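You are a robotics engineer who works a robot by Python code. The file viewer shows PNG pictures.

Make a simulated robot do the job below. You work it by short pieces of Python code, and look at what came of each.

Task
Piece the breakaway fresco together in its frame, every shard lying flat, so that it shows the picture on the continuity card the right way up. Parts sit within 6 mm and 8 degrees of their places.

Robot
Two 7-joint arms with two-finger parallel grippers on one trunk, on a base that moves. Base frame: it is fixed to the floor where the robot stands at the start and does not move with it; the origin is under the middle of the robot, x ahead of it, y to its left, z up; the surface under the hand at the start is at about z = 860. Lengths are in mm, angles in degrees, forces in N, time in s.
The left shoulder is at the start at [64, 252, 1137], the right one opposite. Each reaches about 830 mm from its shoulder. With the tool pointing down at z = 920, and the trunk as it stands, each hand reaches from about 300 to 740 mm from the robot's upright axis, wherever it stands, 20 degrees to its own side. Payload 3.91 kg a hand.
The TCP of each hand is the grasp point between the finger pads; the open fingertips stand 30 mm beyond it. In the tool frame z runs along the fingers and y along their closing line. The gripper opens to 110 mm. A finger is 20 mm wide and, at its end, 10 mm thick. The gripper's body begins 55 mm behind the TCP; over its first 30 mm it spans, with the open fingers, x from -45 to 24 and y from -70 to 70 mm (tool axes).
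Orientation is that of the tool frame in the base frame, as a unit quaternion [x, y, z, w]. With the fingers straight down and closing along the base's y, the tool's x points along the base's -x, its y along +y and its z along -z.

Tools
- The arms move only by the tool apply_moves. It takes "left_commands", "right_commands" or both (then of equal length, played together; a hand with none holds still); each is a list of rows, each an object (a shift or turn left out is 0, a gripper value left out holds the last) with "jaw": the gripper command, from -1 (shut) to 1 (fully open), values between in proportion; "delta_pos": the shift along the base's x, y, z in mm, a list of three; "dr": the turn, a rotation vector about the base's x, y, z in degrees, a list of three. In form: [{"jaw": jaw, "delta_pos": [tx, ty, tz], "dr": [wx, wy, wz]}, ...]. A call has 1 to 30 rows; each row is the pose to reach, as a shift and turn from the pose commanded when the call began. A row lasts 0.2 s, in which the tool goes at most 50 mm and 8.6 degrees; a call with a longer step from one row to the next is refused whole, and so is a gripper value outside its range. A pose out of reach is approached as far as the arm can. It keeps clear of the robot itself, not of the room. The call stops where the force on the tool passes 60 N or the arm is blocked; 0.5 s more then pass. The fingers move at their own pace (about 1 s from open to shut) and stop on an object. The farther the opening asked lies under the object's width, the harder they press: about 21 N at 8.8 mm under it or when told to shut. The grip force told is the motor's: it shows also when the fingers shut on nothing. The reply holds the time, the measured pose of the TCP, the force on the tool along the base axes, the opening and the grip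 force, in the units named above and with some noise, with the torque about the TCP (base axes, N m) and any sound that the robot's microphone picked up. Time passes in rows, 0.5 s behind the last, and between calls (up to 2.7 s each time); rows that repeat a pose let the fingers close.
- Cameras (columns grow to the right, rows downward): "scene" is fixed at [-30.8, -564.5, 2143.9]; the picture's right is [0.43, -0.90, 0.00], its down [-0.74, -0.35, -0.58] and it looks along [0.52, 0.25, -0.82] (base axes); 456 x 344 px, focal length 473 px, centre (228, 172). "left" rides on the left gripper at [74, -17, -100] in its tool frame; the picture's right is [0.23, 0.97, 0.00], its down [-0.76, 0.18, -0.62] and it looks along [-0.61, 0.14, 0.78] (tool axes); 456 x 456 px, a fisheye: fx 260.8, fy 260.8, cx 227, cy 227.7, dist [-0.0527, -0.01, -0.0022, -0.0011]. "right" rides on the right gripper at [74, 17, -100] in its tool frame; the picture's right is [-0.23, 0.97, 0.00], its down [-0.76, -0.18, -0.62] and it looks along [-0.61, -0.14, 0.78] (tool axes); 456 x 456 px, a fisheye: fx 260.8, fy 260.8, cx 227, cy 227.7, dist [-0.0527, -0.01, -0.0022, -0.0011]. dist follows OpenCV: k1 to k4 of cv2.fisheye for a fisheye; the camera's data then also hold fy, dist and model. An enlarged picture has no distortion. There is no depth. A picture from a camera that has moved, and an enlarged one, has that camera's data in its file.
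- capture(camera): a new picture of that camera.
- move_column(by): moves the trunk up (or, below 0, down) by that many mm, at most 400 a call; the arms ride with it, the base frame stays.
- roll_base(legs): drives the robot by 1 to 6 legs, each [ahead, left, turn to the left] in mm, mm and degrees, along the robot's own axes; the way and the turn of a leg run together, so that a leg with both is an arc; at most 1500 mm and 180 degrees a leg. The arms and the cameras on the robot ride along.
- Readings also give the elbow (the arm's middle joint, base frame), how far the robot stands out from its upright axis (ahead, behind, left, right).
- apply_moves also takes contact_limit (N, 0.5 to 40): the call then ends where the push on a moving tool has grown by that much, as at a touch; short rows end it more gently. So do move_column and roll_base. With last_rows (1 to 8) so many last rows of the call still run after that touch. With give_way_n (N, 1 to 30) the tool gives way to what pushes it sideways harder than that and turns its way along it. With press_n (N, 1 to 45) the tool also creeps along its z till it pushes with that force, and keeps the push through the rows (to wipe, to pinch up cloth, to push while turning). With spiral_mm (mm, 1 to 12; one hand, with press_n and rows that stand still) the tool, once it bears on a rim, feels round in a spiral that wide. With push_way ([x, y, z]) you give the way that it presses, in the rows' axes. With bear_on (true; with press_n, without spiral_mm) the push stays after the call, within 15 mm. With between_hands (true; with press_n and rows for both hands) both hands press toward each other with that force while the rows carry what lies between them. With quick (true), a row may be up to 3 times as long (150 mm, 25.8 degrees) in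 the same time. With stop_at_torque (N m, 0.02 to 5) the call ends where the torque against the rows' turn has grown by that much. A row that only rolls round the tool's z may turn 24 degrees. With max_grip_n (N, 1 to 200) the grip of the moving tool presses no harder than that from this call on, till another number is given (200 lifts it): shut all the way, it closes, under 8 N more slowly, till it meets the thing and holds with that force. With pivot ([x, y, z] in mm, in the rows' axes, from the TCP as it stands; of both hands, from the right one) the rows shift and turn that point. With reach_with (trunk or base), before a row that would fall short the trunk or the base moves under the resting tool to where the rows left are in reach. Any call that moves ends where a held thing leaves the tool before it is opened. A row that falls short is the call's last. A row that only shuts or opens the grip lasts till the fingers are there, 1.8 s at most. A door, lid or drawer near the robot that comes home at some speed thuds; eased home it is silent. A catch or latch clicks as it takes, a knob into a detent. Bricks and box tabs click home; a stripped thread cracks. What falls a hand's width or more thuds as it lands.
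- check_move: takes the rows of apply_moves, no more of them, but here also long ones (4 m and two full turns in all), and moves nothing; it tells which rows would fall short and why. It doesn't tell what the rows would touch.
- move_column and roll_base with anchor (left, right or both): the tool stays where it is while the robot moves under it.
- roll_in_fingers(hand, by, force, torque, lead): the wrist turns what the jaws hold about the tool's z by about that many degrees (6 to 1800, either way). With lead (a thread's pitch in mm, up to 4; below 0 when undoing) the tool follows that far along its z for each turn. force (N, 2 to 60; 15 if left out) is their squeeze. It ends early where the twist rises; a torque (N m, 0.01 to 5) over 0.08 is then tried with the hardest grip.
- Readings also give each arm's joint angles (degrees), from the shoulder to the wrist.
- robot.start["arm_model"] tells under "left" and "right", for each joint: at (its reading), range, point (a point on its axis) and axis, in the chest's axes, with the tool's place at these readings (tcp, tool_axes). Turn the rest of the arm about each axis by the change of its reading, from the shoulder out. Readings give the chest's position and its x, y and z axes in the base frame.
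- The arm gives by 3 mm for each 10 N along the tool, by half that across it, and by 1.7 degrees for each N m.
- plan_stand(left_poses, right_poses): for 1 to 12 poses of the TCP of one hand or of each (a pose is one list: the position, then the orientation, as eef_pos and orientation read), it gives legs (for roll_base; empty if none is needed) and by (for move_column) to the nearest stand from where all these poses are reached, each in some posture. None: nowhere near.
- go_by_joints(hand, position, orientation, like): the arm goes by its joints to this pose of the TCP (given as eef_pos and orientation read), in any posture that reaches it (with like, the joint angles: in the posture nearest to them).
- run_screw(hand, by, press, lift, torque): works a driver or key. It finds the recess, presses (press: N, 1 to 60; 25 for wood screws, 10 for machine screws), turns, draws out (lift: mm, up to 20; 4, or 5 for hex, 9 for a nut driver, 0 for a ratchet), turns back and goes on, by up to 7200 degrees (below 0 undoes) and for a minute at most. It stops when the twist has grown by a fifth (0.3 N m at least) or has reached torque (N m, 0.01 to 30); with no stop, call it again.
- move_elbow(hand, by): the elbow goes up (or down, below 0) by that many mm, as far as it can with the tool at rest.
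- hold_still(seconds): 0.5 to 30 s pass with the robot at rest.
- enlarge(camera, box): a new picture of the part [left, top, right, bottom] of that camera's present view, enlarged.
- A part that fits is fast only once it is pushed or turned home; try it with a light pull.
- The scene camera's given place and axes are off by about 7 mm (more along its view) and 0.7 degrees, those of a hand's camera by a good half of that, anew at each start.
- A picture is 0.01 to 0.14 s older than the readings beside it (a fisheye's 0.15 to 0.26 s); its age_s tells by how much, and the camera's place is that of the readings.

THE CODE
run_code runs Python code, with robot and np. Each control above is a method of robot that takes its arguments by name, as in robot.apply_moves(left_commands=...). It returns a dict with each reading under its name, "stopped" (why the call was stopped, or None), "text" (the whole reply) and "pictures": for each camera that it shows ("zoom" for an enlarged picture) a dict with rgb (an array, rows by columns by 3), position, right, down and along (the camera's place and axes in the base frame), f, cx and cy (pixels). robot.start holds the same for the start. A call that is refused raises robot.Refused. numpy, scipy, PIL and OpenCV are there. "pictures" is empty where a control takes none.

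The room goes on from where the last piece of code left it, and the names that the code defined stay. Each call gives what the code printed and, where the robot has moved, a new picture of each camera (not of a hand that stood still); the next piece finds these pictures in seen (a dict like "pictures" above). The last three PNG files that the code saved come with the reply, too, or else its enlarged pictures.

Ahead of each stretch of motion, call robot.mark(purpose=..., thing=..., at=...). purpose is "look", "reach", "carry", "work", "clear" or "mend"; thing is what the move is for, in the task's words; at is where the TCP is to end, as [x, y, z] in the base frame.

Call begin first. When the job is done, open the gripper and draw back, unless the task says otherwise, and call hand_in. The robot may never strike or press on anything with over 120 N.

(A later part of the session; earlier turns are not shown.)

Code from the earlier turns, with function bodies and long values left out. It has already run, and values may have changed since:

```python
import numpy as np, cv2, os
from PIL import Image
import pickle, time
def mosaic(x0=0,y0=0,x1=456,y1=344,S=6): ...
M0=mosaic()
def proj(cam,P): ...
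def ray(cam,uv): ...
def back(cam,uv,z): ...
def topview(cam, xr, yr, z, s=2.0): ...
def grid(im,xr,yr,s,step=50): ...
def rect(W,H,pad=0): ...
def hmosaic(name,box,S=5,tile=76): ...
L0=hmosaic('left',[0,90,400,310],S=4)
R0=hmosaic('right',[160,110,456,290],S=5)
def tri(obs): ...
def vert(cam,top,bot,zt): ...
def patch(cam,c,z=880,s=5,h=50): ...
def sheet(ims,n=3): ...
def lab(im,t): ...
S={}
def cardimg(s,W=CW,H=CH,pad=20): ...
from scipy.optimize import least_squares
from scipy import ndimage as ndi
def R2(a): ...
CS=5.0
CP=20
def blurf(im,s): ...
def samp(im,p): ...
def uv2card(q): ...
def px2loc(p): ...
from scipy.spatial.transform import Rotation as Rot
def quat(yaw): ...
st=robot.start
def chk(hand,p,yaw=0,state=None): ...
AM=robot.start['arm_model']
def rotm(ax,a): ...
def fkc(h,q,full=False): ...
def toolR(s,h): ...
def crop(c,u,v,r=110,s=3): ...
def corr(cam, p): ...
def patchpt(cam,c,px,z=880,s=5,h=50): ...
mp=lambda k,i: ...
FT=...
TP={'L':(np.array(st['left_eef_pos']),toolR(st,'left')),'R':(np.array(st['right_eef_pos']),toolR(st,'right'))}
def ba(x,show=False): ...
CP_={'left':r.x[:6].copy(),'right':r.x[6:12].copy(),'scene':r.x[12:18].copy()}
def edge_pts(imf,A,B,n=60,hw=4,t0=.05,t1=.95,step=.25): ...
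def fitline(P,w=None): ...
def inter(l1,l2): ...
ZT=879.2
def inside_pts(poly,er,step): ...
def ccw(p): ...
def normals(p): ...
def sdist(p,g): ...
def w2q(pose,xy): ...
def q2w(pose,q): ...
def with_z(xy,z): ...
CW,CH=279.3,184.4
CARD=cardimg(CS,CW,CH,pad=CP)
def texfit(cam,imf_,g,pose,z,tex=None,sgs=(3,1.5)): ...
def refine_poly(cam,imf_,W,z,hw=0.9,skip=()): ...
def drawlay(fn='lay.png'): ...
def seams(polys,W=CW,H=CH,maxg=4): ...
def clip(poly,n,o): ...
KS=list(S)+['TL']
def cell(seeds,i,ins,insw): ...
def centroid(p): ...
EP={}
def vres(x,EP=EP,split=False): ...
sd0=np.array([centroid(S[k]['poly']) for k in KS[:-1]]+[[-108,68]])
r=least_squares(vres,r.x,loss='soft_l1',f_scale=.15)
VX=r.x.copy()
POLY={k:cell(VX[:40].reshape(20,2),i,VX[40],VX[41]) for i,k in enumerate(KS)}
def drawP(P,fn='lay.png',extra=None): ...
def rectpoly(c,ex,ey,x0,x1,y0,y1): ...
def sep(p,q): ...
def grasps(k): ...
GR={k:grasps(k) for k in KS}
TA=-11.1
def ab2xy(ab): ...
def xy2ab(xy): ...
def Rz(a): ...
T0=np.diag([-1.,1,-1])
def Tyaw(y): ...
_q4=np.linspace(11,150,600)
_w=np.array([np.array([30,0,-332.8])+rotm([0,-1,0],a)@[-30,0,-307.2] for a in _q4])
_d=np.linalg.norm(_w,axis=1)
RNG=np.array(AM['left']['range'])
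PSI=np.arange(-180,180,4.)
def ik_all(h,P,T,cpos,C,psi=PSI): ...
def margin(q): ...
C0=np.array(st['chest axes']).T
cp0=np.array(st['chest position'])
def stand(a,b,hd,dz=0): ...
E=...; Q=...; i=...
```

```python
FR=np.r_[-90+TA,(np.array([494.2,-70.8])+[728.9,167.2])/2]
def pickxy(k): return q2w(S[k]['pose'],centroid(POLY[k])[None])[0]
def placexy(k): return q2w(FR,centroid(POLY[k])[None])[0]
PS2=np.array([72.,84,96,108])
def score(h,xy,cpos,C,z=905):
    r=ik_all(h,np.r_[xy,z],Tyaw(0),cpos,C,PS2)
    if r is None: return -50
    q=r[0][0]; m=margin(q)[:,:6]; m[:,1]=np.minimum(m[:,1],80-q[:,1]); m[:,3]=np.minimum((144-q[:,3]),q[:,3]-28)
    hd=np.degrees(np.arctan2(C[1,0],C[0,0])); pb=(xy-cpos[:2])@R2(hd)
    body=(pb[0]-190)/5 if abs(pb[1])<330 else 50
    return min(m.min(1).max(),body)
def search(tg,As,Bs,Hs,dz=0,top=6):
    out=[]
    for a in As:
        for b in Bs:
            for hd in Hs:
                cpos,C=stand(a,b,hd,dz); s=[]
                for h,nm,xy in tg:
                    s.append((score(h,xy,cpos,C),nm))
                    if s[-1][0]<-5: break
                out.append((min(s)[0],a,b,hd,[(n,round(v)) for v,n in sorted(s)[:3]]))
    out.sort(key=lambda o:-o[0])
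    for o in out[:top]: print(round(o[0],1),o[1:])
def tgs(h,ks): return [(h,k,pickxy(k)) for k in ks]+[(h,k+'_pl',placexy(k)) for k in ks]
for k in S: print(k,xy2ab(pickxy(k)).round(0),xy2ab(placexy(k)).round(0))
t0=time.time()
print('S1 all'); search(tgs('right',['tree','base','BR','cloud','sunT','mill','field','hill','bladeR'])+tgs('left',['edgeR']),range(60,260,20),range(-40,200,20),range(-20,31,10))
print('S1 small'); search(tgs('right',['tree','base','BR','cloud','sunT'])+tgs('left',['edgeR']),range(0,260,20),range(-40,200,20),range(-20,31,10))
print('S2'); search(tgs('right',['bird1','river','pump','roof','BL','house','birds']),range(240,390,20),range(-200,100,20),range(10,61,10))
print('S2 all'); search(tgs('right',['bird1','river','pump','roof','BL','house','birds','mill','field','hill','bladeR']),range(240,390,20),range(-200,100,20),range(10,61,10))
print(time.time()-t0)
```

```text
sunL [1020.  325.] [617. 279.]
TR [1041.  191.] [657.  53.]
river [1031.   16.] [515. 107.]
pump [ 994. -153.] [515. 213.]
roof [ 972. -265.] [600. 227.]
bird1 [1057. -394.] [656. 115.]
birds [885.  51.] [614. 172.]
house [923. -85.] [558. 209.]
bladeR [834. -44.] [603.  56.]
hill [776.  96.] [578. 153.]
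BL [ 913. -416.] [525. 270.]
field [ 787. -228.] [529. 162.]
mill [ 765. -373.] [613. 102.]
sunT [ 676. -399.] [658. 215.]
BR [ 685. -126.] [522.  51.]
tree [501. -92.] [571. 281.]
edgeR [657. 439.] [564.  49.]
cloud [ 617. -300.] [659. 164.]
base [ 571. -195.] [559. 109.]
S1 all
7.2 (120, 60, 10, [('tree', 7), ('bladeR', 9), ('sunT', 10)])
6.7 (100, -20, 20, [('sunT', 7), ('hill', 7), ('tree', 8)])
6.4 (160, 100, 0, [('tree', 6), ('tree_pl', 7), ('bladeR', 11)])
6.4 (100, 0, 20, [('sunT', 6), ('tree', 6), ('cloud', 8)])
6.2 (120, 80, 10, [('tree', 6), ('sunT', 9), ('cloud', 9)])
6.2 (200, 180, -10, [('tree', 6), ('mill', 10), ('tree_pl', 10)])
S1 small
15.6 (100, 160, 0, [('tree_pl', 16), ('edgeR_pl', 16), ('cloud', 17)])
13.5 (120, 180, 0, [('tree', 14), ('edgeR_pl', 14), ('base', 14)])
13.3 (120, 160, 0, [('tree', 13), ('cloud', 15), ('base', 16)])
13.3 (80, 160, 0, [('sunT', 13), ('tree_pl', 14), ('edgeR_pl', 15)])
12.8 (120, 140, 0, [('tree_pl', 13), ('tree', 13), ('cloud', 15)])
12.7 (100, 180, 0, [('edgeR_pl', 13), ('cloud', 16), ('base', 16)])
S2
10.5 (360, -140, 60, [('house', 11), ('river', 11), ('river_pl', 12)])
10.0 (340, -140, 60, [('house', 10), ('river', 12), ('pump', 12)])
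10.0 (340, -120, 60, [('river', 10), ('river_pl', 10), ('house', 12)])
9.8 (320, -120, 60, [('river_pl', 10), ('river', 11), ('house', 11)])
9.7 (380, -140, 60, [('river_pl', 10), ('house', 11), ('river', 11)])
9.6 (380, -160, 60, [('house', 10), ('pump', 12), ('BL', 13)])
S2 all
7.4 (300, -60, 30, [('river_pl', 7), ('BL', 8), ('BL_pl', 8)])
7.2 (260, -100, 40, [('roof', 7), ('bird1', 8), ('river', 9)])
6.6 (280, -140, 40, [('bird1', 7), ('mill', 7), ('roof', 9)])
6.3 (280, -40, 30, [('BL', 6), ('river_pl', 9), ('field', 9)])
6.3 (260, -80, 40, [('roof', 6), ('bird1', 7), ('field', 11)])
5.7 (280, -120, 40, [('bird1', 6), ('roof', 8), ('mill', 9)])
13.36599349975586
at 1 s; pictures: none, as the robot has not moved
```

```python
TH=20.0
def Rv(v): return Rot.from_rotvec(v,degrees=True).as_matrix()
def texfeats():
    im=blurf(CARD,1.5); gx=np.gradient(im,axis=1); gy=np.gradient(im,axis=0)
    a=(gx*gx).sum(2);b=(gx*gy).sum(2);c=(gy*gy).sum(2); th=0.5*np.arctan2(2*b,a-c); mag=np.sqrt(0.5*(a+c+np.sqrt((a-c)**2+4*b*b)))
    yy,xx=np.nonzero(mag>3.5); n=np.c_[np.cos(th[yy,xx]),np.sin(th[yy,xx])]; p=np.c_[xx,yy].astype(float)
    f=lambda q:ndi.map_coordinates(mag,[q[:,1],q[:,0]],order=1)
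    m0,m1,m2=mag[yy,xx],f(p-n),f(p+n); ok=(m0>=m1)&(m0>m2)
    p=p[ok]+n[ok]*(0.5*(m1-m2)/(m1-2*m0+m2-1e-9))[ok,None]; n=n[ok]
    _,idx=np.unique((p//4).astype(int),axis=0,return_index=True); p=p[idx];n=n[idx]
    ca,cb=samp(im,p-n*4),samp(im,p+n*4); dc=cb-ca
    q=np.c_[p[:,0]/CS-CP-CW/2,CH/2-(p[:,1]/CS-CP)]; n=n*[1,-1]
    ok=np.linalg.norm(dc,axis=1)>22
    return q[ok],n[ok],dc[ok]
TQ,TN,TD=texfeats()
from scipy.spatial import cKDTree
def feats(k):
    p=POLY[k]; c=centroid(p); ins=sdist(p,TQ)<-1.3
    P=[TQ[ins]];N=[TN[ins]];D=[TD[ins]];ty=[np.zeros(ins.sum(),int)]
    tr=cKDTree(TQ[sdist(p,TQ)<0]); n=normals(p)
    for i in range(len(p)):
        A,B=p[i],p[(i+1)%len(p)]; L=np.linalg.norm(B-A)
        if L<4: continue
        q=A+np.linspace(1.2/L,1-1.2/L,int(L/0.9))[:,None]*(B-A); q=q[tr.query(q-n[i]*0.7)[0]>1.3]
        P.append(q);N.append(np.tile(n[i],(len(q),1)));D.append(np.zeros((len(q),3)));ty.append(np.full(len(q),1+i))
    return dict(p=np.vstack(P)-c,n=np.vstack(N),d=np.vstack(D),ty=np.concatenate(ty),poly=p-c,c=c)
FE={k:feats(k) for k in KS}
# body pose: (R,t): world = R@[u-cu,v-cv,0]+t  (t = centre of the top face)
def pose2(k,pose,z): return (Rz(pose[0]),np.r_[q2w(pose,FE[k]['c'][None])[0],z])
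def hit_prism(o,d,poly,z0,z1):
    n=np.vstack([np.c_[normals(poly),np.zeros(len(poly))],[0,0,1],[0,0,-1]]); off=np.r_[(normals(poly)*poly).sum(1),z1,-z0]
    den=d@n.T; num=off-o@n.T
    with np.errstate(divide='ignore',invalid='ignore'): t=num/den
    tin=np.where(den<0,t,-np.inf).max(1); tout=np.where(den>0,t,np.inf).min(1)
    return (tin<tout)&(tin<0.999)&(tout>0)
def box2(x0,x1,y0,y1): return np.array([[x0,y0],[x1,y0],[x1,y1],[x0,y1]],float)
def grow(p,e):
    n=normals(p); o=(n*p).sum(1)+e; q=box2(-500,500,-500,500)
    for a,b in zip(n,o): q=clip(q,a,b)
    return q
def occluded(V,X,bodies=()):
    o=V['position']; occ=np.zeros(len(X),bool)
    if 'tool' in V:
        P,T=V['tool']; ot=(o-P)@T; dt=(X-o)@T; w=V['width']/2
        for s in (1,-1):
            for (x,y0,y1,z0,z1) in ((11.5,w-1.5,w+12,0,31.5),(14,w-1.5,w+21,-45,12),(20,w-2,w+28,-90,-40)):
                occ|=hit_prism(ot,dt,box2(-x,x,*sorted((s*y0,s*y1))),z0,z1)
        occ|=hit_prism(ot,dt,box2(-45,25,-75,75),-90,-54)
    for poly,(R,t) in bodies:
        occ|=hit_prism((o-t)@R,(X-o)@R,poly,-TH,0)
    uv=proj(V,X); h,w=V['rgb'].shape[:2]
    occ|=(uv[:,0]<6)|(uv[:,1]<6)|(uv[:,0]>w-7)|(uv[:,1]>h-7)
    return occ
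def measure(V,F,pose,rad,bodies=(),use=None):
    R,t=pose; X=with_z(F['p'],0)@R.T+t; N=with_z(F['n'],0)@R.T
    ok=~(occluded(V,X+N*min(rad,1),bodies)|occluded(V,X-N*min(rad,1),bodies))
    if use is not None: ok&=use
    idx=np.nonzero(ok)[0]
    if len(idx)==0: return idx,np.zeros((0,2)),np.zeros(0)
    step=max(0.06,rad/25); ss=np.arange(-rad-.3,rad+.3001,step)
    uv=proj(V,X[idx,None]+ss[None,:,None]*N[idx,None]); v=samp(V['imf'],uv.reshape(-1,2)).reshape(len(idx),len(ss),3)
    d=F['d'][idx]; tex=F['ty'][idx]==0; dn=d/np.maximum(np.linalg.norm(d,axis=1),1e-6)[:,None]
    dv=ndi.gaussian_filter1d(v,max(0.12/step,1),axis=1,order=1,mode='nearest')/step
    gt=np.einsum('ijk,ik->ij',dv,dn); gt=gt-0.5*np.linalg.norm(dv-gt[...,None]*dn[:,None],axis=2)
    go=np.linalg.norm(dv,axis=2)
    g=np.where(tex[:,None],gt,go); pk=np.zeros_like(g,bool); pk[:,1:-1]=(g[:,1:-1]>=g[:,:-2])&(g[:,1:-1]>g[:,2:]); pk&=np.abs(ss)<=rad
    gm=np.where(pk,g,0).max(1)
    first=np.argmax(pk&(g>np.maximum(0.35*gm,12)[:,None]),1); best=np.where(pk,g*(1-0.3*(ss/rad)**2),-1).argmax(1)
    i=np.clip(np.where(tex,best,first),1,len(ss)-2); j=np.arange(len(idx))
    den=g[j,i-1]-2*g[j,i]+g[j,i+1]; s=ss[i]+step*np.clip(0.5*(g[j,i-1]-g[j,i+1])/np.where(np.abs(den)>1e-9,den,1),-1,1)
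    good=pk[j,i]&(g[j,i]>12)
    idx=idx[good]; s=s[good]
    return idx,proj(V,X[idx]+s[:,None]*N[idx]),g[j,i][good]
def plane_res(V,F,pose,idx,uv=None,rays=None):
    R,t=pose; d=(ray(V,uv) if rays is None else rays)@R; o=(V['position']-t)@R
    q=o[:2]+d[:,:2]*(-o[2]/d[:,2])[:,None]
    return ((q-F['p'][idx])*F['n'][idx]).sum(1)
def bump(pose,x): return (Rv(x[3:6])@pose[0],pose[1]+x[:3])
def track(V,F,pose,sig=(50,50,.001,.001,.001,50),rads=(4,3,2,1.2,.7,.6),bodies=(),texfirst=True):
    sig=np.array(sig,float); x=np.zeros(6)
    for rad in rads:
        use=(F['ty']==0) if (rad>1.5 and texfirst) else None
        idx,uv,g=measure(V,F,bump(pose,x),rad,bodies,use)
        if len(idx)<15: return None
        rays=ray(V,uv); w=np.ones(len(idx))
        for it in range(6):
            f=lambda x: plane_res(V,F,bump(pose,x),idx,rays=rays)
            r0=f(x); J=np.array([(f(x+np.eye(6)[i]*1e-3)-r0)/1e-3 for i in range(6)]).T
            sc=max(rad*0.25,0.12)*(2 if it<2 else 1); w=1/(1+(r0/sc)**2)**2/0.3**2
            Hh=J.T@(J*w[:,None])+np.diag(1/sig**2); x=x-np.linalg.solve(Hh,J.T@(w*r0)+x/sig**2)
    r0=f(x)
    return dict(pose=bump(pose,x),x=x,idx=idx,uv=uv,res=r0,mad=np.median(np.abs(r0)),inl=np.mean(np.abs(r0)<.25),n=len(idx),sd=np.sqrt(np.diag(np.linalg.inv(Hh))))
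def mkview(cam,h,state=None):
    V=corr(cam,CP_[h]); V['raw']={k:cam[k] for k in ('position','right','down','along')}; V['imf']=blurf(cam['rgb'],0.6); V['hand']=h
    if state is not None and h!='scene': V['tool']=(np.array(state[h+'_eef_pos']),toolR(state,h)); V['width']=state[h+'_width']
    return V
VL0=mkview(L0,'left',st);VR0=mkview(R0,'right',st);VS0=mkview(M0,'scene')
for nm,V,ks in (('L',VL0,['tree','base','cloud','field']),('R',VR0,['tree','base','cloud','sunT','mill','BR']),('S',VS0,['tree','sunT','mill','birds','river'])):
    for k in ks:
        r=track(V,FE[k],pose2(k,S[k]['pose'],ZT)); r6=track(V,FE[k],r['pose'],sig=(50,50,5,3,3,50),rads=(.7,.6))
        print(nm,k,r['x'][[0,1,5]].round(2),'n',r['n'],'mad %.3f inl %.2f'%(r['mad'],r['inl']),'| 6dof',r6['x'].round(2),'%.3f'%r6['mad'])
```

```text
L tree [ 0.05 -0.7  -0.06] n 533 mad 0.071 inl 0.98 | 6dof [-0.3   0.36  0.88  0.06  0.4  -0.04] 0.067
L base [-0.02  0.03 -0.03] n 486 mad 0.082 inl 0.91 | 6dof [-0.25  0.37  0.47  0.44  0.12  0.01] 0.070
L cloud [-0.32  0.21 -0.2 ] n 363 mad 0.089 inl 0.87 | 6dof [ 0.84 -1.73 -1.56 -0.01 -0.18  0.16] 0.095
Traceback (most recent call last):
  File "code26", line 101, in <module>
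    r=track(V,FE[k],pose2(k,S[k]['pose'],ZT)); r6=track(V,FE[k],r['pose'],sig=(50,50,5,3,3,50),rads=(.7,.6))
                                                                ~^^^^^^^^
TypeError: 'NoneType' object is not subscriptable
at 1 s; pictures: none, as the robot has not moved
```

```python
def overlay(V,items,crop=None,sc=1.0):
    im=V['rgb'].copy()
    if sc!=1: im=cv2.resize(im,None,fx=sc,fy=sc,interpolation=cv2.INTER_CUBIC)
    for poly,(R,t),col in items:
        pts=np.vstack([np.linspace(poly[i],poly[(i+1)%len(poly)],12) for i in range(len(poly))])
        uv=(proj(V,with_z(pts,0)@R.T+t)+.5)*sc-.5
        cv2.polylines(im,[(uv*16).astype(np.int32)],True,col,1,cv2.LINE_AA,4)
    return im
U,Vv=np.meshgrid(np.arange(0,1600,8),np.arange(0,880,8)); X=VL0['position']+ray(VL0,np.stack([U,Vv],-1).reshape(-1,2))*400
oc=occluded(VL0,X).reshape(U.shape)
im=overlay(VL0,[(FE[k]['poly'],pose2(k,S[k]['pose'],ZT),(255,0,255)) for k in S])
im[Vv[oc],U[oc]]=255; im[Vv[oc]+1,U[oc]]=255
Image.fromarray(im).save('a.png')
for nm,V,ks in (('R',VR0,['tree','base','cloud','sunT','mill','BR']),('S',VS0,['tree','sunT','mill','birds','river'])):
    for k in ks:
        r=track(V,FE[k],pose2(k,S[k]['pose'],ZT))
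        if r is None: print(k,None); continue
        r6=track(V,FE[k],r['pose'],sig=(50,50,5,3,3,50),rads=(.7,.6))
        print(nm,k,r['x'][[0,1,5]].round(2),'n',r['n'],'mad %.3f inl %.2f'%(r['mad'],r['inl']),'| 6dof',r6['x'].round(2),'%.3f'%r6['mad'])
# frame edges
def frame_feats(W,H,rw):
    P=[];N=[];ty=[]
    for j,(w,h,sg) in enumerate(((W/2,H/2,-1),(W/2+rw,H/2+rw,1))):
        p=box2(-w,w,-h,h); n=normals(p)
        for i in range(4):
            A,B=p[i],p[(i+1)%4]; L=np.linalg.norm(B-A); q=A+np.linspace(3/L,1-3/L,int(L/2))[:,None]*(B-A)
            P.append(q);N.append(np.tile(n[i]*sg,(len(q),1)));ty.append(np.full(len(q),1+i+4*j))
    P=np.vstack(P); return dict(p=P,n=np.vstack(N),d=np.zeros((len(P),3)),ty=np.concatenate(ty))
FF=frame_feats(278.9,184.9,20); FP=(Rz(FR[0]),np.r_[FR[1:],879.0])
for nm,V in (('L',VL0),('R',VR0),('S',VS0)):
    idx,uv,g=measure(V,FF,FP,1.5); e=plane_res(V,FF,FP,idx,uv)
    print(nm,[(t,int((FF['ty'][idx]==t).sum()),np.median(e[FF['ty'][idx]==t]).round(2),np.std(e[FF['ty'][idx]==t]).round(2),np.median(g[FF['ty'][idx]==t]).round(0)) for t in range(1,9) if (FF['ty'][idx]==t).sum()>3])
```

```text
R tree [-0.03 -0.47  0.04] n 522 mad 0.050 inl 0.99 | 6dof [ 0.02  0.03 -0.05  0.11 -0.    0.04] 0.050
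R base [0.18 0.1  0.18] n 301 mad 0.062 inl 0.99 | 6dof [-0.16 -0.07  0.28  0.43 -0.06  0.03] 0.049
R cloud [0.02 0.03 0.02] n 339 mad 0.048 inl 0.98 | 6dof [ 0.6  -0.02 -0.89 -0.03 -0.22  0.01] 0.043
R sunT [-0.06 -0.24 -0.02] n 481 mad 0.082 inl 0.92 | 6dof [ 1.08 -0.45 -1.5   0.25  0.08  0.07] 0.047
R mill [-0.46 -0.09  0.02] n 431 mad 0.055 inl 0.91 | 6dof [-1.74  0.61  1.66 -0.07  0.14  0.03] 0.056
R BR [-0.01  0.01  0.24] n 288 mad 0.063 inl 0.99 | 6dof [ 0.86  0.35 -0.88  0.39 -0.09  0.12] 0.055
S tree [-0.01 -0.03 -0.04] n 534 mad 0.062 inl 0.95 | 6dof [ 0.55  0.42 -1.4   0.24 -0.08  0.03] 0.060
S sunT [-0.02  0.01 -0.02] n 481 mad 0.091 inl 0.97 | 6dof [ 1.1   0.08 -2.32  0.2  -0.43 -0.01] 0.079
S mill [-0.05  0.03  0.06] n 492 mad 0.101 inl 0.91 | 6dof [-2.41 -0.14  4.23 -0.23 -0.08 -0.08] 0.085
S birds [ 0.21  0.09 -0.13] n 331 mad 0.111 inl 0.83 | 6dof [ 0.02 -0.03  0.07  0.01  0.29  0.06] 0.104
S river [ 0.02 -0.01 -0.04] n 309 mad 0.090 inl 0.91 | 6dof [ 1.67  0.62 -2.   -0.26 -0.17 -0.08] 0.089
L [(1, 108, np.float64(0.58), np.float64(0.17), np.float64(98.0)), (2, 92, np.float64(-1.12), np.float64(0.09), np.float64(86.0)), (3, 88, np.float64(-0.56), np.float64(0.15), np.float64(82.0)), (4, 39, np.float64(-0.13), np.float64(0.08), np.float64(84.0)), (5, 135, np.float64(-1.14), np.float64(0.19), np.float64(102.0)), (6, 112, np.float64(0.22), np.float64(0.39), np.float64(56.0)), (7, 47, np.float64(0.16), np.float64(0.14), np.float64(93.0)), (8, 31, np.float64(0.03), np.float64(0.09), np.float64(93.0))]
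R [(1, 52, np.float64(0.03), np.float64(0.06), np.float64(66.0)), (2, 47, np.float64(-0.09), np.float64(0.14), np.float64(19.0)), (5, 58, np.float64(-0.55), np.float64(0.08), np.float64(55.0)), (6, 56, np.float64(0.1), np.float64(0.11), np.float64(61.0))]
S [(1, 104, np.float64(0.13), np.float64(0.21), np.float64(75.0)), (2, 92, np.float64(-0.22), np.float64(0.06), np.float64(55.0)), (3, 139, np.float64(-0.28), np.float64(0.08), np.float64(82.0)), (4, 51, np.float64(-0.89), np.float64(0.66), np.float64(76.0)), (5, 100, np.float64(-0.6), np.float64(0.1), np.float64(83.0)), (6, 112, np.float64(-0.27), np.float64(0.08), np.float64(74.0)), (7, 159, np.float64(-0.08), np.float64(0.14), np.float64(81.0)), (8, 33, np.float64(0.62), np.float64(0.76), np.float64(74.0))]
at 1 s; pictures: a.png
```

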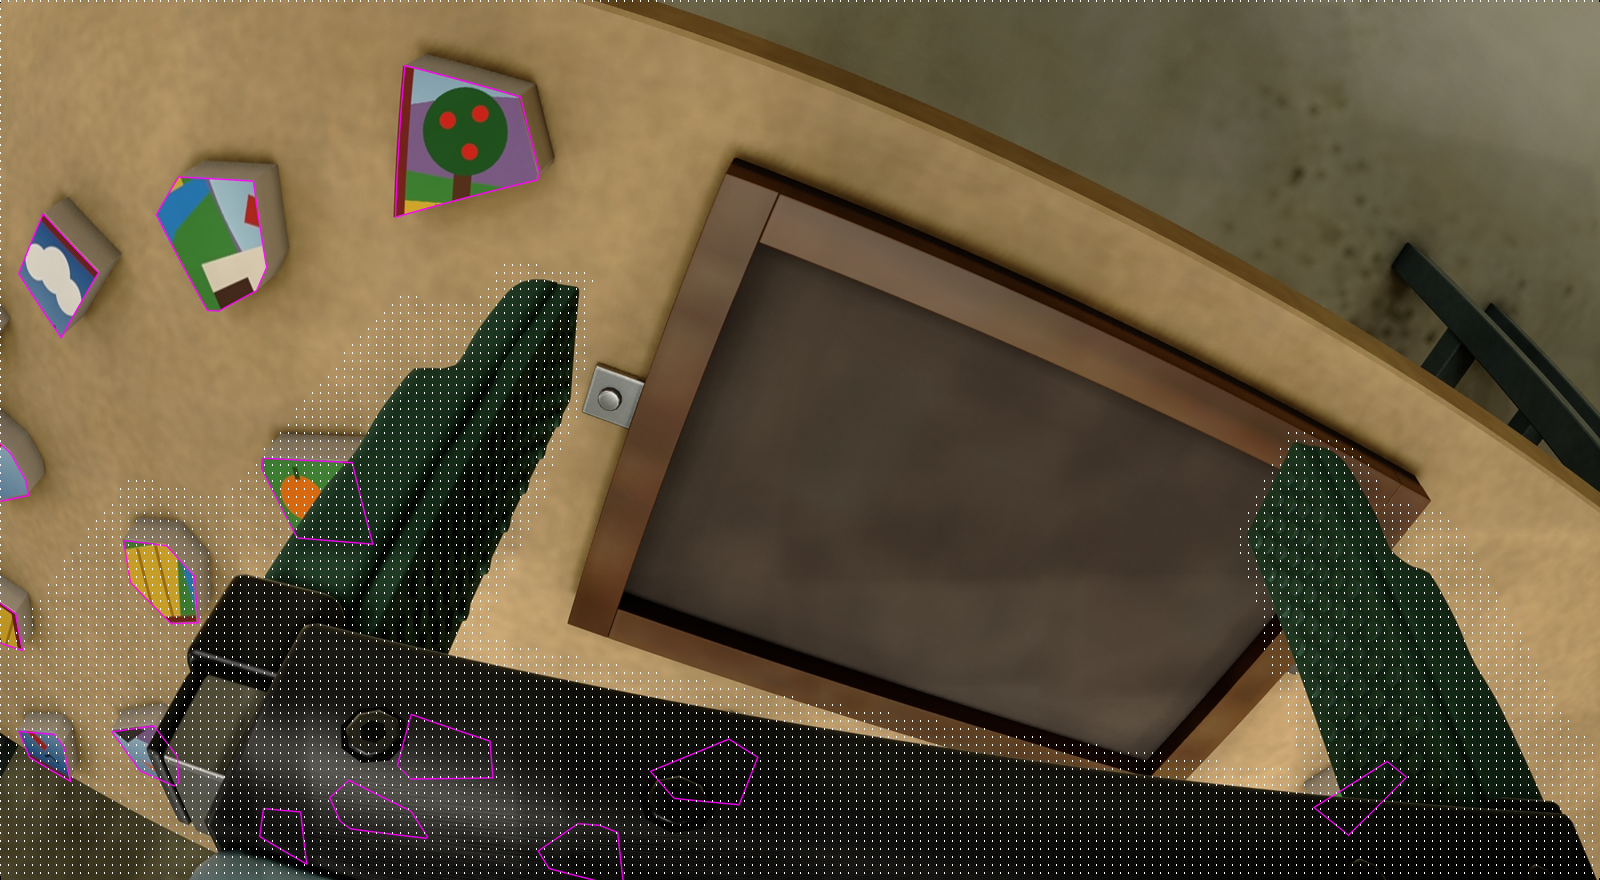

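```python
G=dict(ZT=879.2,ZF=879.0,FW=278.9,FH=184.9,rw=20.,sc=np.array([1.,1.]),FR=FR.copy())
TPOSE={k:pose2(k,S[k]['pose'],ZT) for k in S}   # shards as they lie on the table
def fpose(): return (Rz(G['FR'][0]),np.r_[G['FR'][1:],G['ZF']])
VIEWS=[]
def camrays(V,uv): return ray(V,uv)@np.array([V['right'],V['down'],V['along']]).T
def add_view(V,ks,frame=True,bodies=(),sub=2):
    ob=[]
    for k in ks:
        r=track(V,FE[k],TPOSE[k],bodies=bodies)
        if r is None or r['n']<120 or r['inl']<.7: continue
        ob.append((k,r['idx'][::sub],camrays(V,r['uv'][::sub]),r['pose']))
    if frame:
        F=frame_feats(G['FW'],G['FH'],G['rw']); r=track(V,F,fpose(),sig=(5,5,2,.2,.2,1),rads=(2.5,1.5,1.0),bodies=bodies,texfirst=False)
        if r is not None: ob.append(('F',F['ty'][r['idx']],camrays(V,r['uv']),None))
    VIEWS.append(dict(raw=V['raw'],hand=V['hand'],ob=ob)); return [o[0] for o in ob]
FN=np.array([[0,-1],[1,0],[0,1],[-1,0]],float)
def runBA(vs=0.3,va=0.04,show=True):
    ks=sorted({o[0] for v in VIEWS for o in v['ob']}-{'F'}); hs=['left','right','scene']
    x0=np.r_[CP_['left'],CP_['right'],CP_['scene'],G['ZT'],G['ZF'],G['FW'],G['FH'],G['rw'],G['sc'],G['FR'],.95,0]
    x0=np.r_[x0,np.concatenate([np.r_[np.degrees(np.arctan2(TPOSE[k][0][1,0],TPOSE[k][0][0,0])),TPOSE[k][1][:2]] for k in ks]),np.zeros(6*len(VIEWS))]
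    o0=30; o1=o0+3*len(ks)
    def f(x,split=False):
        r=[];info=[]
        for vi,v in enumerate(VIEWS):
            h=hs.index(v['hand']); e=x[o1+6*vi:o1+6*vi+6]; c=corr(v['raw'],x[6*h:6*h+6]+e); A=np.array([c['right'],c['down'],c['along']]); o=c['position']
            for k,idx,cr,_ in v['ob']:
                d=cr@A
                if k=='F':
                    q=w2q(x[25:28],(o+d*((x[19]-o[2])/d[:,2])[:,None])[:,:2]); t=idx-1; n=FN[t%4]
                    rr=(q*n).sum(1)-np.where(t%2==0,x[21],x[20])/2-(t//4)*x[22]
                else:
                    j=o0+3*ks.index(k); q=w2q(x[j:j+3],(o+d*((x[18]-o[2])/d[:,2])[:,None])[:,:2])
                    rr=((q-FE[k]['p'][idx]*x[23:25])*FE[k]['n'][idx]).sum(1)
                r.append(rr/0.2); info.append((vi,k,len(rr),np.median(np.abs(rr)).round(3)))
        r=np.concatenate(r); r=np.sign(r)*np.sqrt(np.log1p(r*r))*0.5
        if split: return info
        pr=[x[:6]/[2,2,4,.25,.25,.25],x[6:12]/[2,2,4,.25,.25,.25],x[12:18]/[4,4,8,.45,.45,.45],[(x[28]-1)/.05,x[29]/.5],(x[o1:].reshape(-1,6)/[vs,vs,vs,va,va,va]).ravel()]
        for k,c,(a,b),uv in FT:
            pr.append((proj(corr(c,x[:6] if k=='L' else x[6:12]),TP[k][0]+TP[k][1]@np.array([a*x[28],b+np.sign(b)*x[29],30]))-uv)/2)
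        return np.concatenate([r]+pr)
    s=least_squares(f,x0,x_scale='jac',max_nfev=25); x=s.x; sd=np.sqrt(np.diag(np.linalg.inv(s.jac.T@s.jac)))
    if show:
        for i,h in enumerate(hs): print(h,x[6*i:6*i+6].round(2),sd[6*i:6*i+6].round(2))
        print('ZT ZF FW FH rw sc FR',x[18:30].round(3),'\n sd',sd[18:30].round(3)); print('view noise',x[o1:].reshape(-1,6).round(2)); print([(a,b,float(d)) for a,b,c,d in f(x,True)])
    for i,h in enumerate(hs): CP_[h]=x[6*i:6*i+6].copy()
    G.update(ZT=x[18],ZF=x[19],FW=x[20],FH=x[21],rw=x[22],sc=x[23:25].copy(),FR=x[25:28].copy())
    for i,k in enumerate(ks): TPOSE[k]=(Rz(x[o0+3*i]),np.r_[x[o0+3*i+1:o0+3*i+3],x[18]])
    return x
print(add_view(VL0,['tree','base','cloud']),add_view(VR0,['tree','base','cloud','sunT','mill','BR']),add_view(VS0,[k for k in S if k not in('base','cloud','BR','edgeR','sunL')]))
t0=time.time(); x=runBA(); print(time.time()-t0)
```

```text
['tree', 'base', 'cloud', 'F'] ['tree', 'base', 'cloud', 'sunT', 'mill', 'BR', 'F'] ['TR', 'river', 'pump', 'roof', 'bird1', 'birds', 'house', 'bladeR', 'hill', 'BL', 'field', 'mill', 'sunT', 'tree', 'F']
left [-4.26 -0.6  -2.83  0.29  0.17 -0.28] [0.23 0.29 1.25 0.06 0.06 0.06]
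right [ 1.06  1.67  7.95 -0.07 -0.21  0.4 ] [0.21 0.25 1.17 0.05 0.06 0.06]
scene [ 2.17 -4.11 -7.53 -0.03 -0.04  0.3 ] [1.28 0.92 1.64 0.05 0.07 0.07]
ZT ZF FW FH rw sc FR [ 879.999  879.843  279.578  184.653   19.557    0.999    0.998 -101.141  611.231   46.964    0.952    0.366] 
 sd [1.464 1.485 0.51  0.335 0.041 0.002 0.002 0.062 1.026 0.596 0.012 0.442]
view noise [[-0.11 -0.17  0.07  0.02  0.   -0.02]
 [ 0.14  0.1  -0.1  -0.   -0.    0.02]
 [ 0.01 -0.02 -0.01 -0.   -0.    0.  ]]
[(0, 'tree', 0.084), (0, 'base', 0.081), (0, 'cloud', 0.096), (0, 'F', 0.088), (1, 'tree', 0.053), (1, 'base', 0.071), (1, 'cloud', 0.047), (1, 'sunT', 0.064), (1, 'mill', 0.06), (1, 'BR', 0.057), (1, 'F', 0.104), (2, 'TR', 0.064), (2, 'river', 0.093), (2, 'pump', 0.071), (2, 'roof', 0.077), (2, 'bird1', 0.091), (2, 'birds', 0.115), (2, 'house', 0.073), (2, 'bladeR', 0.08), (2, 'hill', 0.099), (2, 'BL', 0.036), (2, 'field', 0.063), (2, 'mill', 0.104), (2, 'sunT', 0.091), (2, 'tree', 0.063), (2, 'F', 0.047)]
5.275792837142944
at 1 s; pictures: none, as the robot has not moved
```

```python
LOG=[]
def upd(r):
    global st
    if 'left_eef_pos' in r: st=r; LOG.append({k:v for k,v in r.items() if k not in('pictures','text')})
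    return r
def wrap(a): return (a+180)%360-180
def tpos(h): return np.array(st[h+'_eef_pos'],float)
def tyaw(h): T=toolR(st,h); return np.degrees(np.arctan2(-T[0,1],T[1,1]))
def yaw_of(R): return np.degrees(np.arctan2(R[1,0],R[0,0]))
def jawof(w): return float(np.clip(w/55-1,-1,1))
def sm(t): t=np.clip(t,0,1); return t*t*(3-2*t)
def trap(t,a=0.28):
    t=np.clip(t,0,1); v=1/(1-a)
    return np.where(t<a,v*t*t/(2*a),np.where(t>1-a,1-v*(1-t)**2/(2*a),v*(t-a/2)))
def tilt_fix(h):
    z=toolR(st,h)[:,2]; return np.degrees(np.cross(z,[0,0,-1.]))
def mkrows(h,P,yw,jaw=None,level=True):
    P0_=tpos(h); tf=tilt_fix(h) if level else np.zeros(3); n=len(P); rows=[]
    for i in range(n):
        R=Rz(yw[i])@Rv(tf*min(1,(i+1)/max(1,n*0.5))); rv=Rot.from_matrix(R).as_rotvec(degrees=True)
        row=dict(delta_pos=np.round(P[i]-P0_,2).tolist(),dr=np.round(rv,3).tolist())
        if jaw is not None and jaw[i] is not None: row['jaw']=jaw[i]
        rows.append(row)
    return rows
def arc(h,P1,dyaw,zc,w=None,up=2,down=2,vmax=42,wmax=8.2,via=None,n=None):
    """rise, travel with the turn, sink: one flowing path"""
    A=tpos(h); P1=np.array(P1,float); D=np.linalg.norm((P1-A)[:2])
    if via is not None: D=np.linalg.norm(via-A[:2])*.5+np.linalg.norm(P1[:2]-via)*.5+D*.5
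    m=n or int(np.ceil(max(D/vmax/0.72,abs(dyaw)/wmax/0.72,4))); m=min(m,30-up-down); N=m+up+down; i=np.arange(1,N+1)
    s=trap((i-up)/m)
    ku=min(up+3,N//2) ; kd=min(down+3,N-N//2)
    ku=max(ku,int(np.ceil(abs(zc-A[2])/28))); kd=max(kd,int(np.ceil(abs(zc-P1[2])/28)))
    z=A[2]+(zc-A[2])*sm(i/ku)+(P1[2]-zc)*sm((i-(N-kd))/kd)
    if via is None: xy=A[:2]+s[:,None]*(P1-A)[:2]
    else: xy=(1-s[:,None])**2*A[:2]+2*(s*(1-s))[:,None]*via+(s**2)[:,None]*P1[:2]
    jaw=None if w is None else [None if k<up+1 else jawof(w) for k in i]
    return mkrows(h,np.c_[xy,z],dyaw*s,jaw)
def steps(rows):
    P=np.array([[0,0,0]]+[r['delta_pos'] for r in rows]); R=Rot.from_rotvec([[0,0,0]]+[r['dr'] for r in rows],degrees=True)
    return np.linalg.norm(np.diff(P,axis=0),axis=1).max(),np.degrees((R[1:]*R[:-1].inv()).magnitude()).max()
def brief(h):
    return '%s t=%.1f pos %s yaw %.2f tilt %s w %.1f grip %.1f F %s q %s elbow %s stopped %s'%(h,st['t'],tpos(h),tyaw(h),(-tilt_fix(h)[:2]).round(2),st[h+'_width'],st[h+'_finger_force'],st[h+'_wrist_force'],np.round(st[h+'_joint angles']).astype(int),st[h+'_elbow'],st['stopped'])
def go(h,rows,check=True,**kw):
    a,b=steps(rows)
    if a>50 or b>8.6: kw['quick']=True
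    if check:
        t=robot.check_move(**{h+'_commands':rows})['text']
        if 'every row is in reach' not in t: print('NOT RUN:',t); raise RuntimeError('reach')
    r=upd(robot.apply_moves(**{h+'_commands':rows},**kw)); print(brief(h), [ (k,v) for k,v in r.items() if 'sound' in k or 'short' in k or 'heard' in k]); return r
def chest(): return np.array(st['chest position']),np.array(st['chest axes']).T
def posture(h,P,yaw,psi=84,cc=None):
    cpos,C=cc or chest(); r=ik_all(h,np.array(P,float),Tyaw(yaw),cpos,C,np.array([float(psi)])); return None if r is None else r[0][0,0]
def gplan(h,k,g,cc=None,depth=6.):
    R,t=TPOSE[k]; th=yaw_of(R); c=g['c']-FE[k]['c']; ang=np.degrees(np.arctan2(g['ey'][1],g['ey'][0])); out=[]
    A=np.r_[t[:2]+R2(th)@c,G['ZT']-depth+30]; B=np.r_[q2w(G['FR'],g['c'][None])[0],G['ZT']+8-depth+30]; d=wrap(G['FR'][0]-th)
    for fl in (0,180):
        y=wrap(th+ang-90+fl); qa=posture(h,A,y,cc=cc); qb=posture(h,B,y+d,cc=cc)
        if qa is None or qb is None: continue
        sg=-1 if h=='right' else 1
        dd=d+360*np.round(((qb[6]-qa[6])*sg-d)/360)
        out.append(dict(A=A,B=B,yaw=y,d=dd,qa=qa,qb=qb))
    return out
cc1=stand(100,160,0)
for h,k in (('right','BR'),('left','edgeR'),('right','base'),('right','tree'),('right','sunT'),('right','cloud')):
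    for gi,g in enumerate(GR[k][:3]):
        print(k,gi,sorted(g['blk']),[(round(o['yaw']),round(o['d']),round(o['qa'][6]),round(o['qb'][6])) for o in gplan(h,k,g,cc1)])
def leg(a,b,hd):
    x,y,h0=st['robot x, y, heading']; d=(ab2xy([a,b])-[x,y])@R2(h0); t=wrap(TA+hd-h0); half=np.radians(t/2)
    v=d@R2(t/2)/(np.sinc(half/np.pi)); return [round(float(v[0]),1),round(float(v[1]),1),round(float(t),2)]
L1=leg(100,160,0); print(L1)
robot.mark(purpose='reach',thing='the near shards and the frame',at=[430,-345,1133])
r=upd(robot.roll_base(legs=[L1])); print(r['text'])
```

```text
BR 0 ['edgeR'] [(99, -200, -72, 172), (-81, 160, 108, -8)]
BR 1 ['edgeR'] [(-82, 160, 108, -8), (98, -200, -72, 172)]
BR 2 ['edgeR', 'river'] [(-82, 160, 107, -7), (98, -200, -73, 173)]
edgeR 0 ['base', 'bladeR'] [(60, -71, 114, 80), (-120, -71, -66, -100)]
edgeR 1 ['base', 'bladeR', 'mill'] [(60, -71, 114, 80), (-120, -71, -66, -100)]
edgeR 2 ['base'] [(60, -71, 116, 82), (-120, -71, -64, -98)]
base 0 ['bladeR', 'edgeR', 'field', 'hill'] [(-40, 234, 70, -125), (140, -126, -110, 55)]
base 1 ['bladeR', 'edgeR', 'field'] [(-40, 234, 70, -125), (140, -126, -110, 55)]
base 2 ['bladeR', 'edgeR', 'field', 'river'] [(-40, 234, 69, -125), (140, -126, -111, 55)]
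tree 0 ['BL', 'house', 'roof'] [(0, 169, 55, -100), (180, -191, -125, 80)]
tree 1 ['BL', 'sunL'] [(111, -191, -59, 147), (-69, 169, 121, -33)]
tree 2 ['BL', 'sunL'] [(-100, 169, 151, -1), (80, -191, -29, 179)]
sunT 0 ['TL', 'birds', 'roof'] [(-12, -48, -2, 112), (168, 312, 178, -68)]
sunT 1 ['TL', 'birds', 'cloud', 'roof'] [(-12, -48, -2, 111), (168, 312, 178, -69)]
sunT 2 ['birds', 'roof'] [(127, -48, -147, -26), (-53, -48, 33, 154)]
cloud 0 ['bird1', 'sunT'] [(-39, 205, 47, -112), (141, -155, -133, 68)]
cloud 1 ['bird1', 'sunT'] [(136, -155, -128, 73), (-44, 205, 52, -107)]
cloud 2 ['bird1', 'birds', 'mill'] [(-126, 205, 137, -27), (54, -155, -43, 153)]
[112.5, 154.2, -11.1]
t: 3.3
left_eef_pos: [544.6, 28.2, 1111.8]
left_orientation: [0.097, 0.995, 0.0, 0.0]
left_wrist_force: [-0.4, 0.5, 0.2]
left_moment: [0.0, 0.01, 0.03]
left_width: 110.1
left_finger_force: 0.1
left_joint angles: [126.0, 6.2, -71.9, 91.1, 100.1, -108.6, 88.1]
left_elbow: [560.6, 320.3, 1199.7]
right_eef_pos: [426.8, -341.2, 1133.5]
right_orientation: [0.098, 0.995, 0.0, 0.0]
right_wrist_force: [1.1, 0.2, -0.6]
right_moment: [-0.01, -0.01, -0.02]
right_width: 109.6
right_finger_force: 0.0
right_joint angles: [18.6, 114.9, 25.7, 112.1, 119.0, -94.8, 30.8]
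right_elbow: [131.4, -419.4, 1282.2]
trunk travel left (down, up): [-400.0, 114.0]
robot x, y, heading: [128.7, 136.9, -11.2]
stands out: [484.0, 291.0, 324.0, 627.0]
chest position: [171.6, 131.9, 1145.5]
chest axes: [[0.8756, -0.1728, -0.451], [0.1935, 0.9811, -0.0003], [0.4425, -0.087, 0.8925]]
at 3 s; pictures: scene, right, left
```

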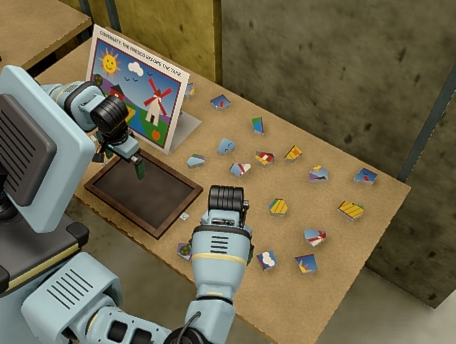

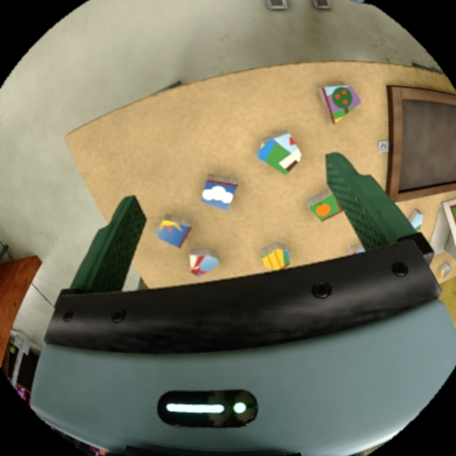

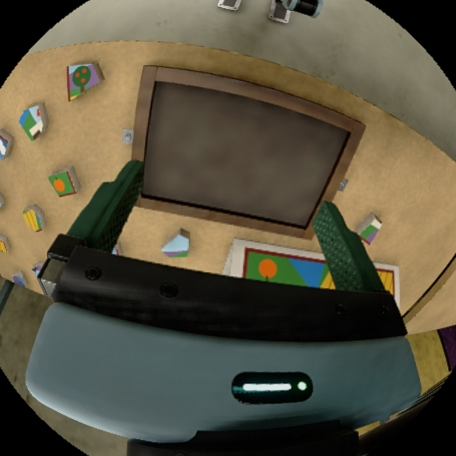

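```python
L1m=hmosaic('left',[15,50,400,265],S=4,tile=110); R1m=hmosaic('right',[145,70,456,285],S=4,tile=110); M1=mosaic(75,110,300,285)
VL1=mkview(L1m,'left',st);VR1=mkview(R1m,'right',st);VS1=mkview(M1,'scene')
for h,c in (('left',L1m),('right',R1m)):
    T=toolR(st,h); print(h,'cam in tool',(c['position']-tpos(h))@T)
print(add_view(VL1,['tree','base','BR','hill','edgeR']),add_view(VR1,['tree','base','cloud','sunT','mill','BR','field']),add_view(VS1,['cloud']))
x=runBA()
Image.fromarray(overlay(VL1,[(FE[k]['poly'],TPOSE[k],(255,0,255)) for k in ['tree','base','BR','hill','edgeR']])).save('a.png')
Image.fromarray(M1['rgb'][660:1720,450:1800]).save('b.png')
```

```text
left cam in tool [  74.4802  -17.7187 -100.9   ]
right cam in tool [ 74.0374  15.4528 -99.4   ]
['tree', 'base', 'BR', 'hill', 'edgeR', 'F'] ['tree', 'base', 'cloud', 'sunT', 'mill', 'BR', 'field', 'F'] ['cloud', 'F']
left [-4.29 -0.68 -0.14  0.36  0.23 -0.35] [0.19 0.23 1.07 0.04 0.04 0.05]
right [ 1.14  1.54  9.83  0.01 -0.24  0.35] [0.16 0.21 1.01 0.03 0.04 0.04]
scene [ 4.16 -4.52 -8.32 -0.03 -0.08  0.25] [0.89 0.64 1.23 0.04 0.05 0.05]
ZT ZF FW FH rw sc FR [ 876.215  875.651  280.699  185.385   19.649    1.002    1.001 -101.069  613.861   48.374    0.938   -0.399] 
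 sd [1.175 1.176 0.341 0.229 0.028 0.001 0.001 0.049 0.767 0.364 0.012 0.385]
view noise [[ 0.14  0.08  0.5   0.    0.   -0.  ]
 [ 0.44  0.65  1.1  -0.02 -0.01 -0.01]
 [ 0.01 -0.02 -0.01 -0.   -0.    0.  ]
 [-0.18  0.04 -0.14 -0.    0.01 -0.02]
 [-0.81 -0.65 -1.35  0.03 -0.02  0.03]
 [ 0.01 -0.01 -0.    0.   -0.   -0.  ]]
[(0, 'tree', 0.082), (0, 'base', 0.082), (0, 'cloud', 0.097), (0, 'F', 0.097), (1, 'tree', 0.059), (1, 'base', 0.069), (1, 'cloud', 0.061), (1, 'sunT', 0.064), (1, 'mill', 0.063), (1, 'BR', 0.061), (1, 'F', 0.097), (2, 'TR', 0.063), (2, 'river', 0.095), (2, 'pump', 0.071), (2, 'roof', 0.076), (2, 'bird1', 0.09), (2, 'birds', 0.117), (2, 'house', 0.074), (2, 'bladeR', 0.08), (2, 'hill', 0.117), (2, 'BL', 0.036), (2, 'field', 0.065), (2, 'mill', 0.109), (2, 'sunT', 0.094), (2, 'tree', 0.078), (2, 'F', 0.049), (3, 'tree', 0.089), (3, 'base', 0.093), (3, 'BR', 0.105), (3, 'hill', 0.113), (3, 'edgeR', 0.048), (3, 'F', 0.113), (4, 'tree', 0.062), (4, 'base', 0.079), (4, 'cloud', 0.076), (4, 'sunT', 0.081), (4, 'mill', 0.092), (4, 'BR', 0.075), (4, 'field', 0.072), (4, 'F', 0.129), (5, 'cloud', 0.078), (5, 'F', 0.056)]
at 3 s; pictures: a.png, b.png
```

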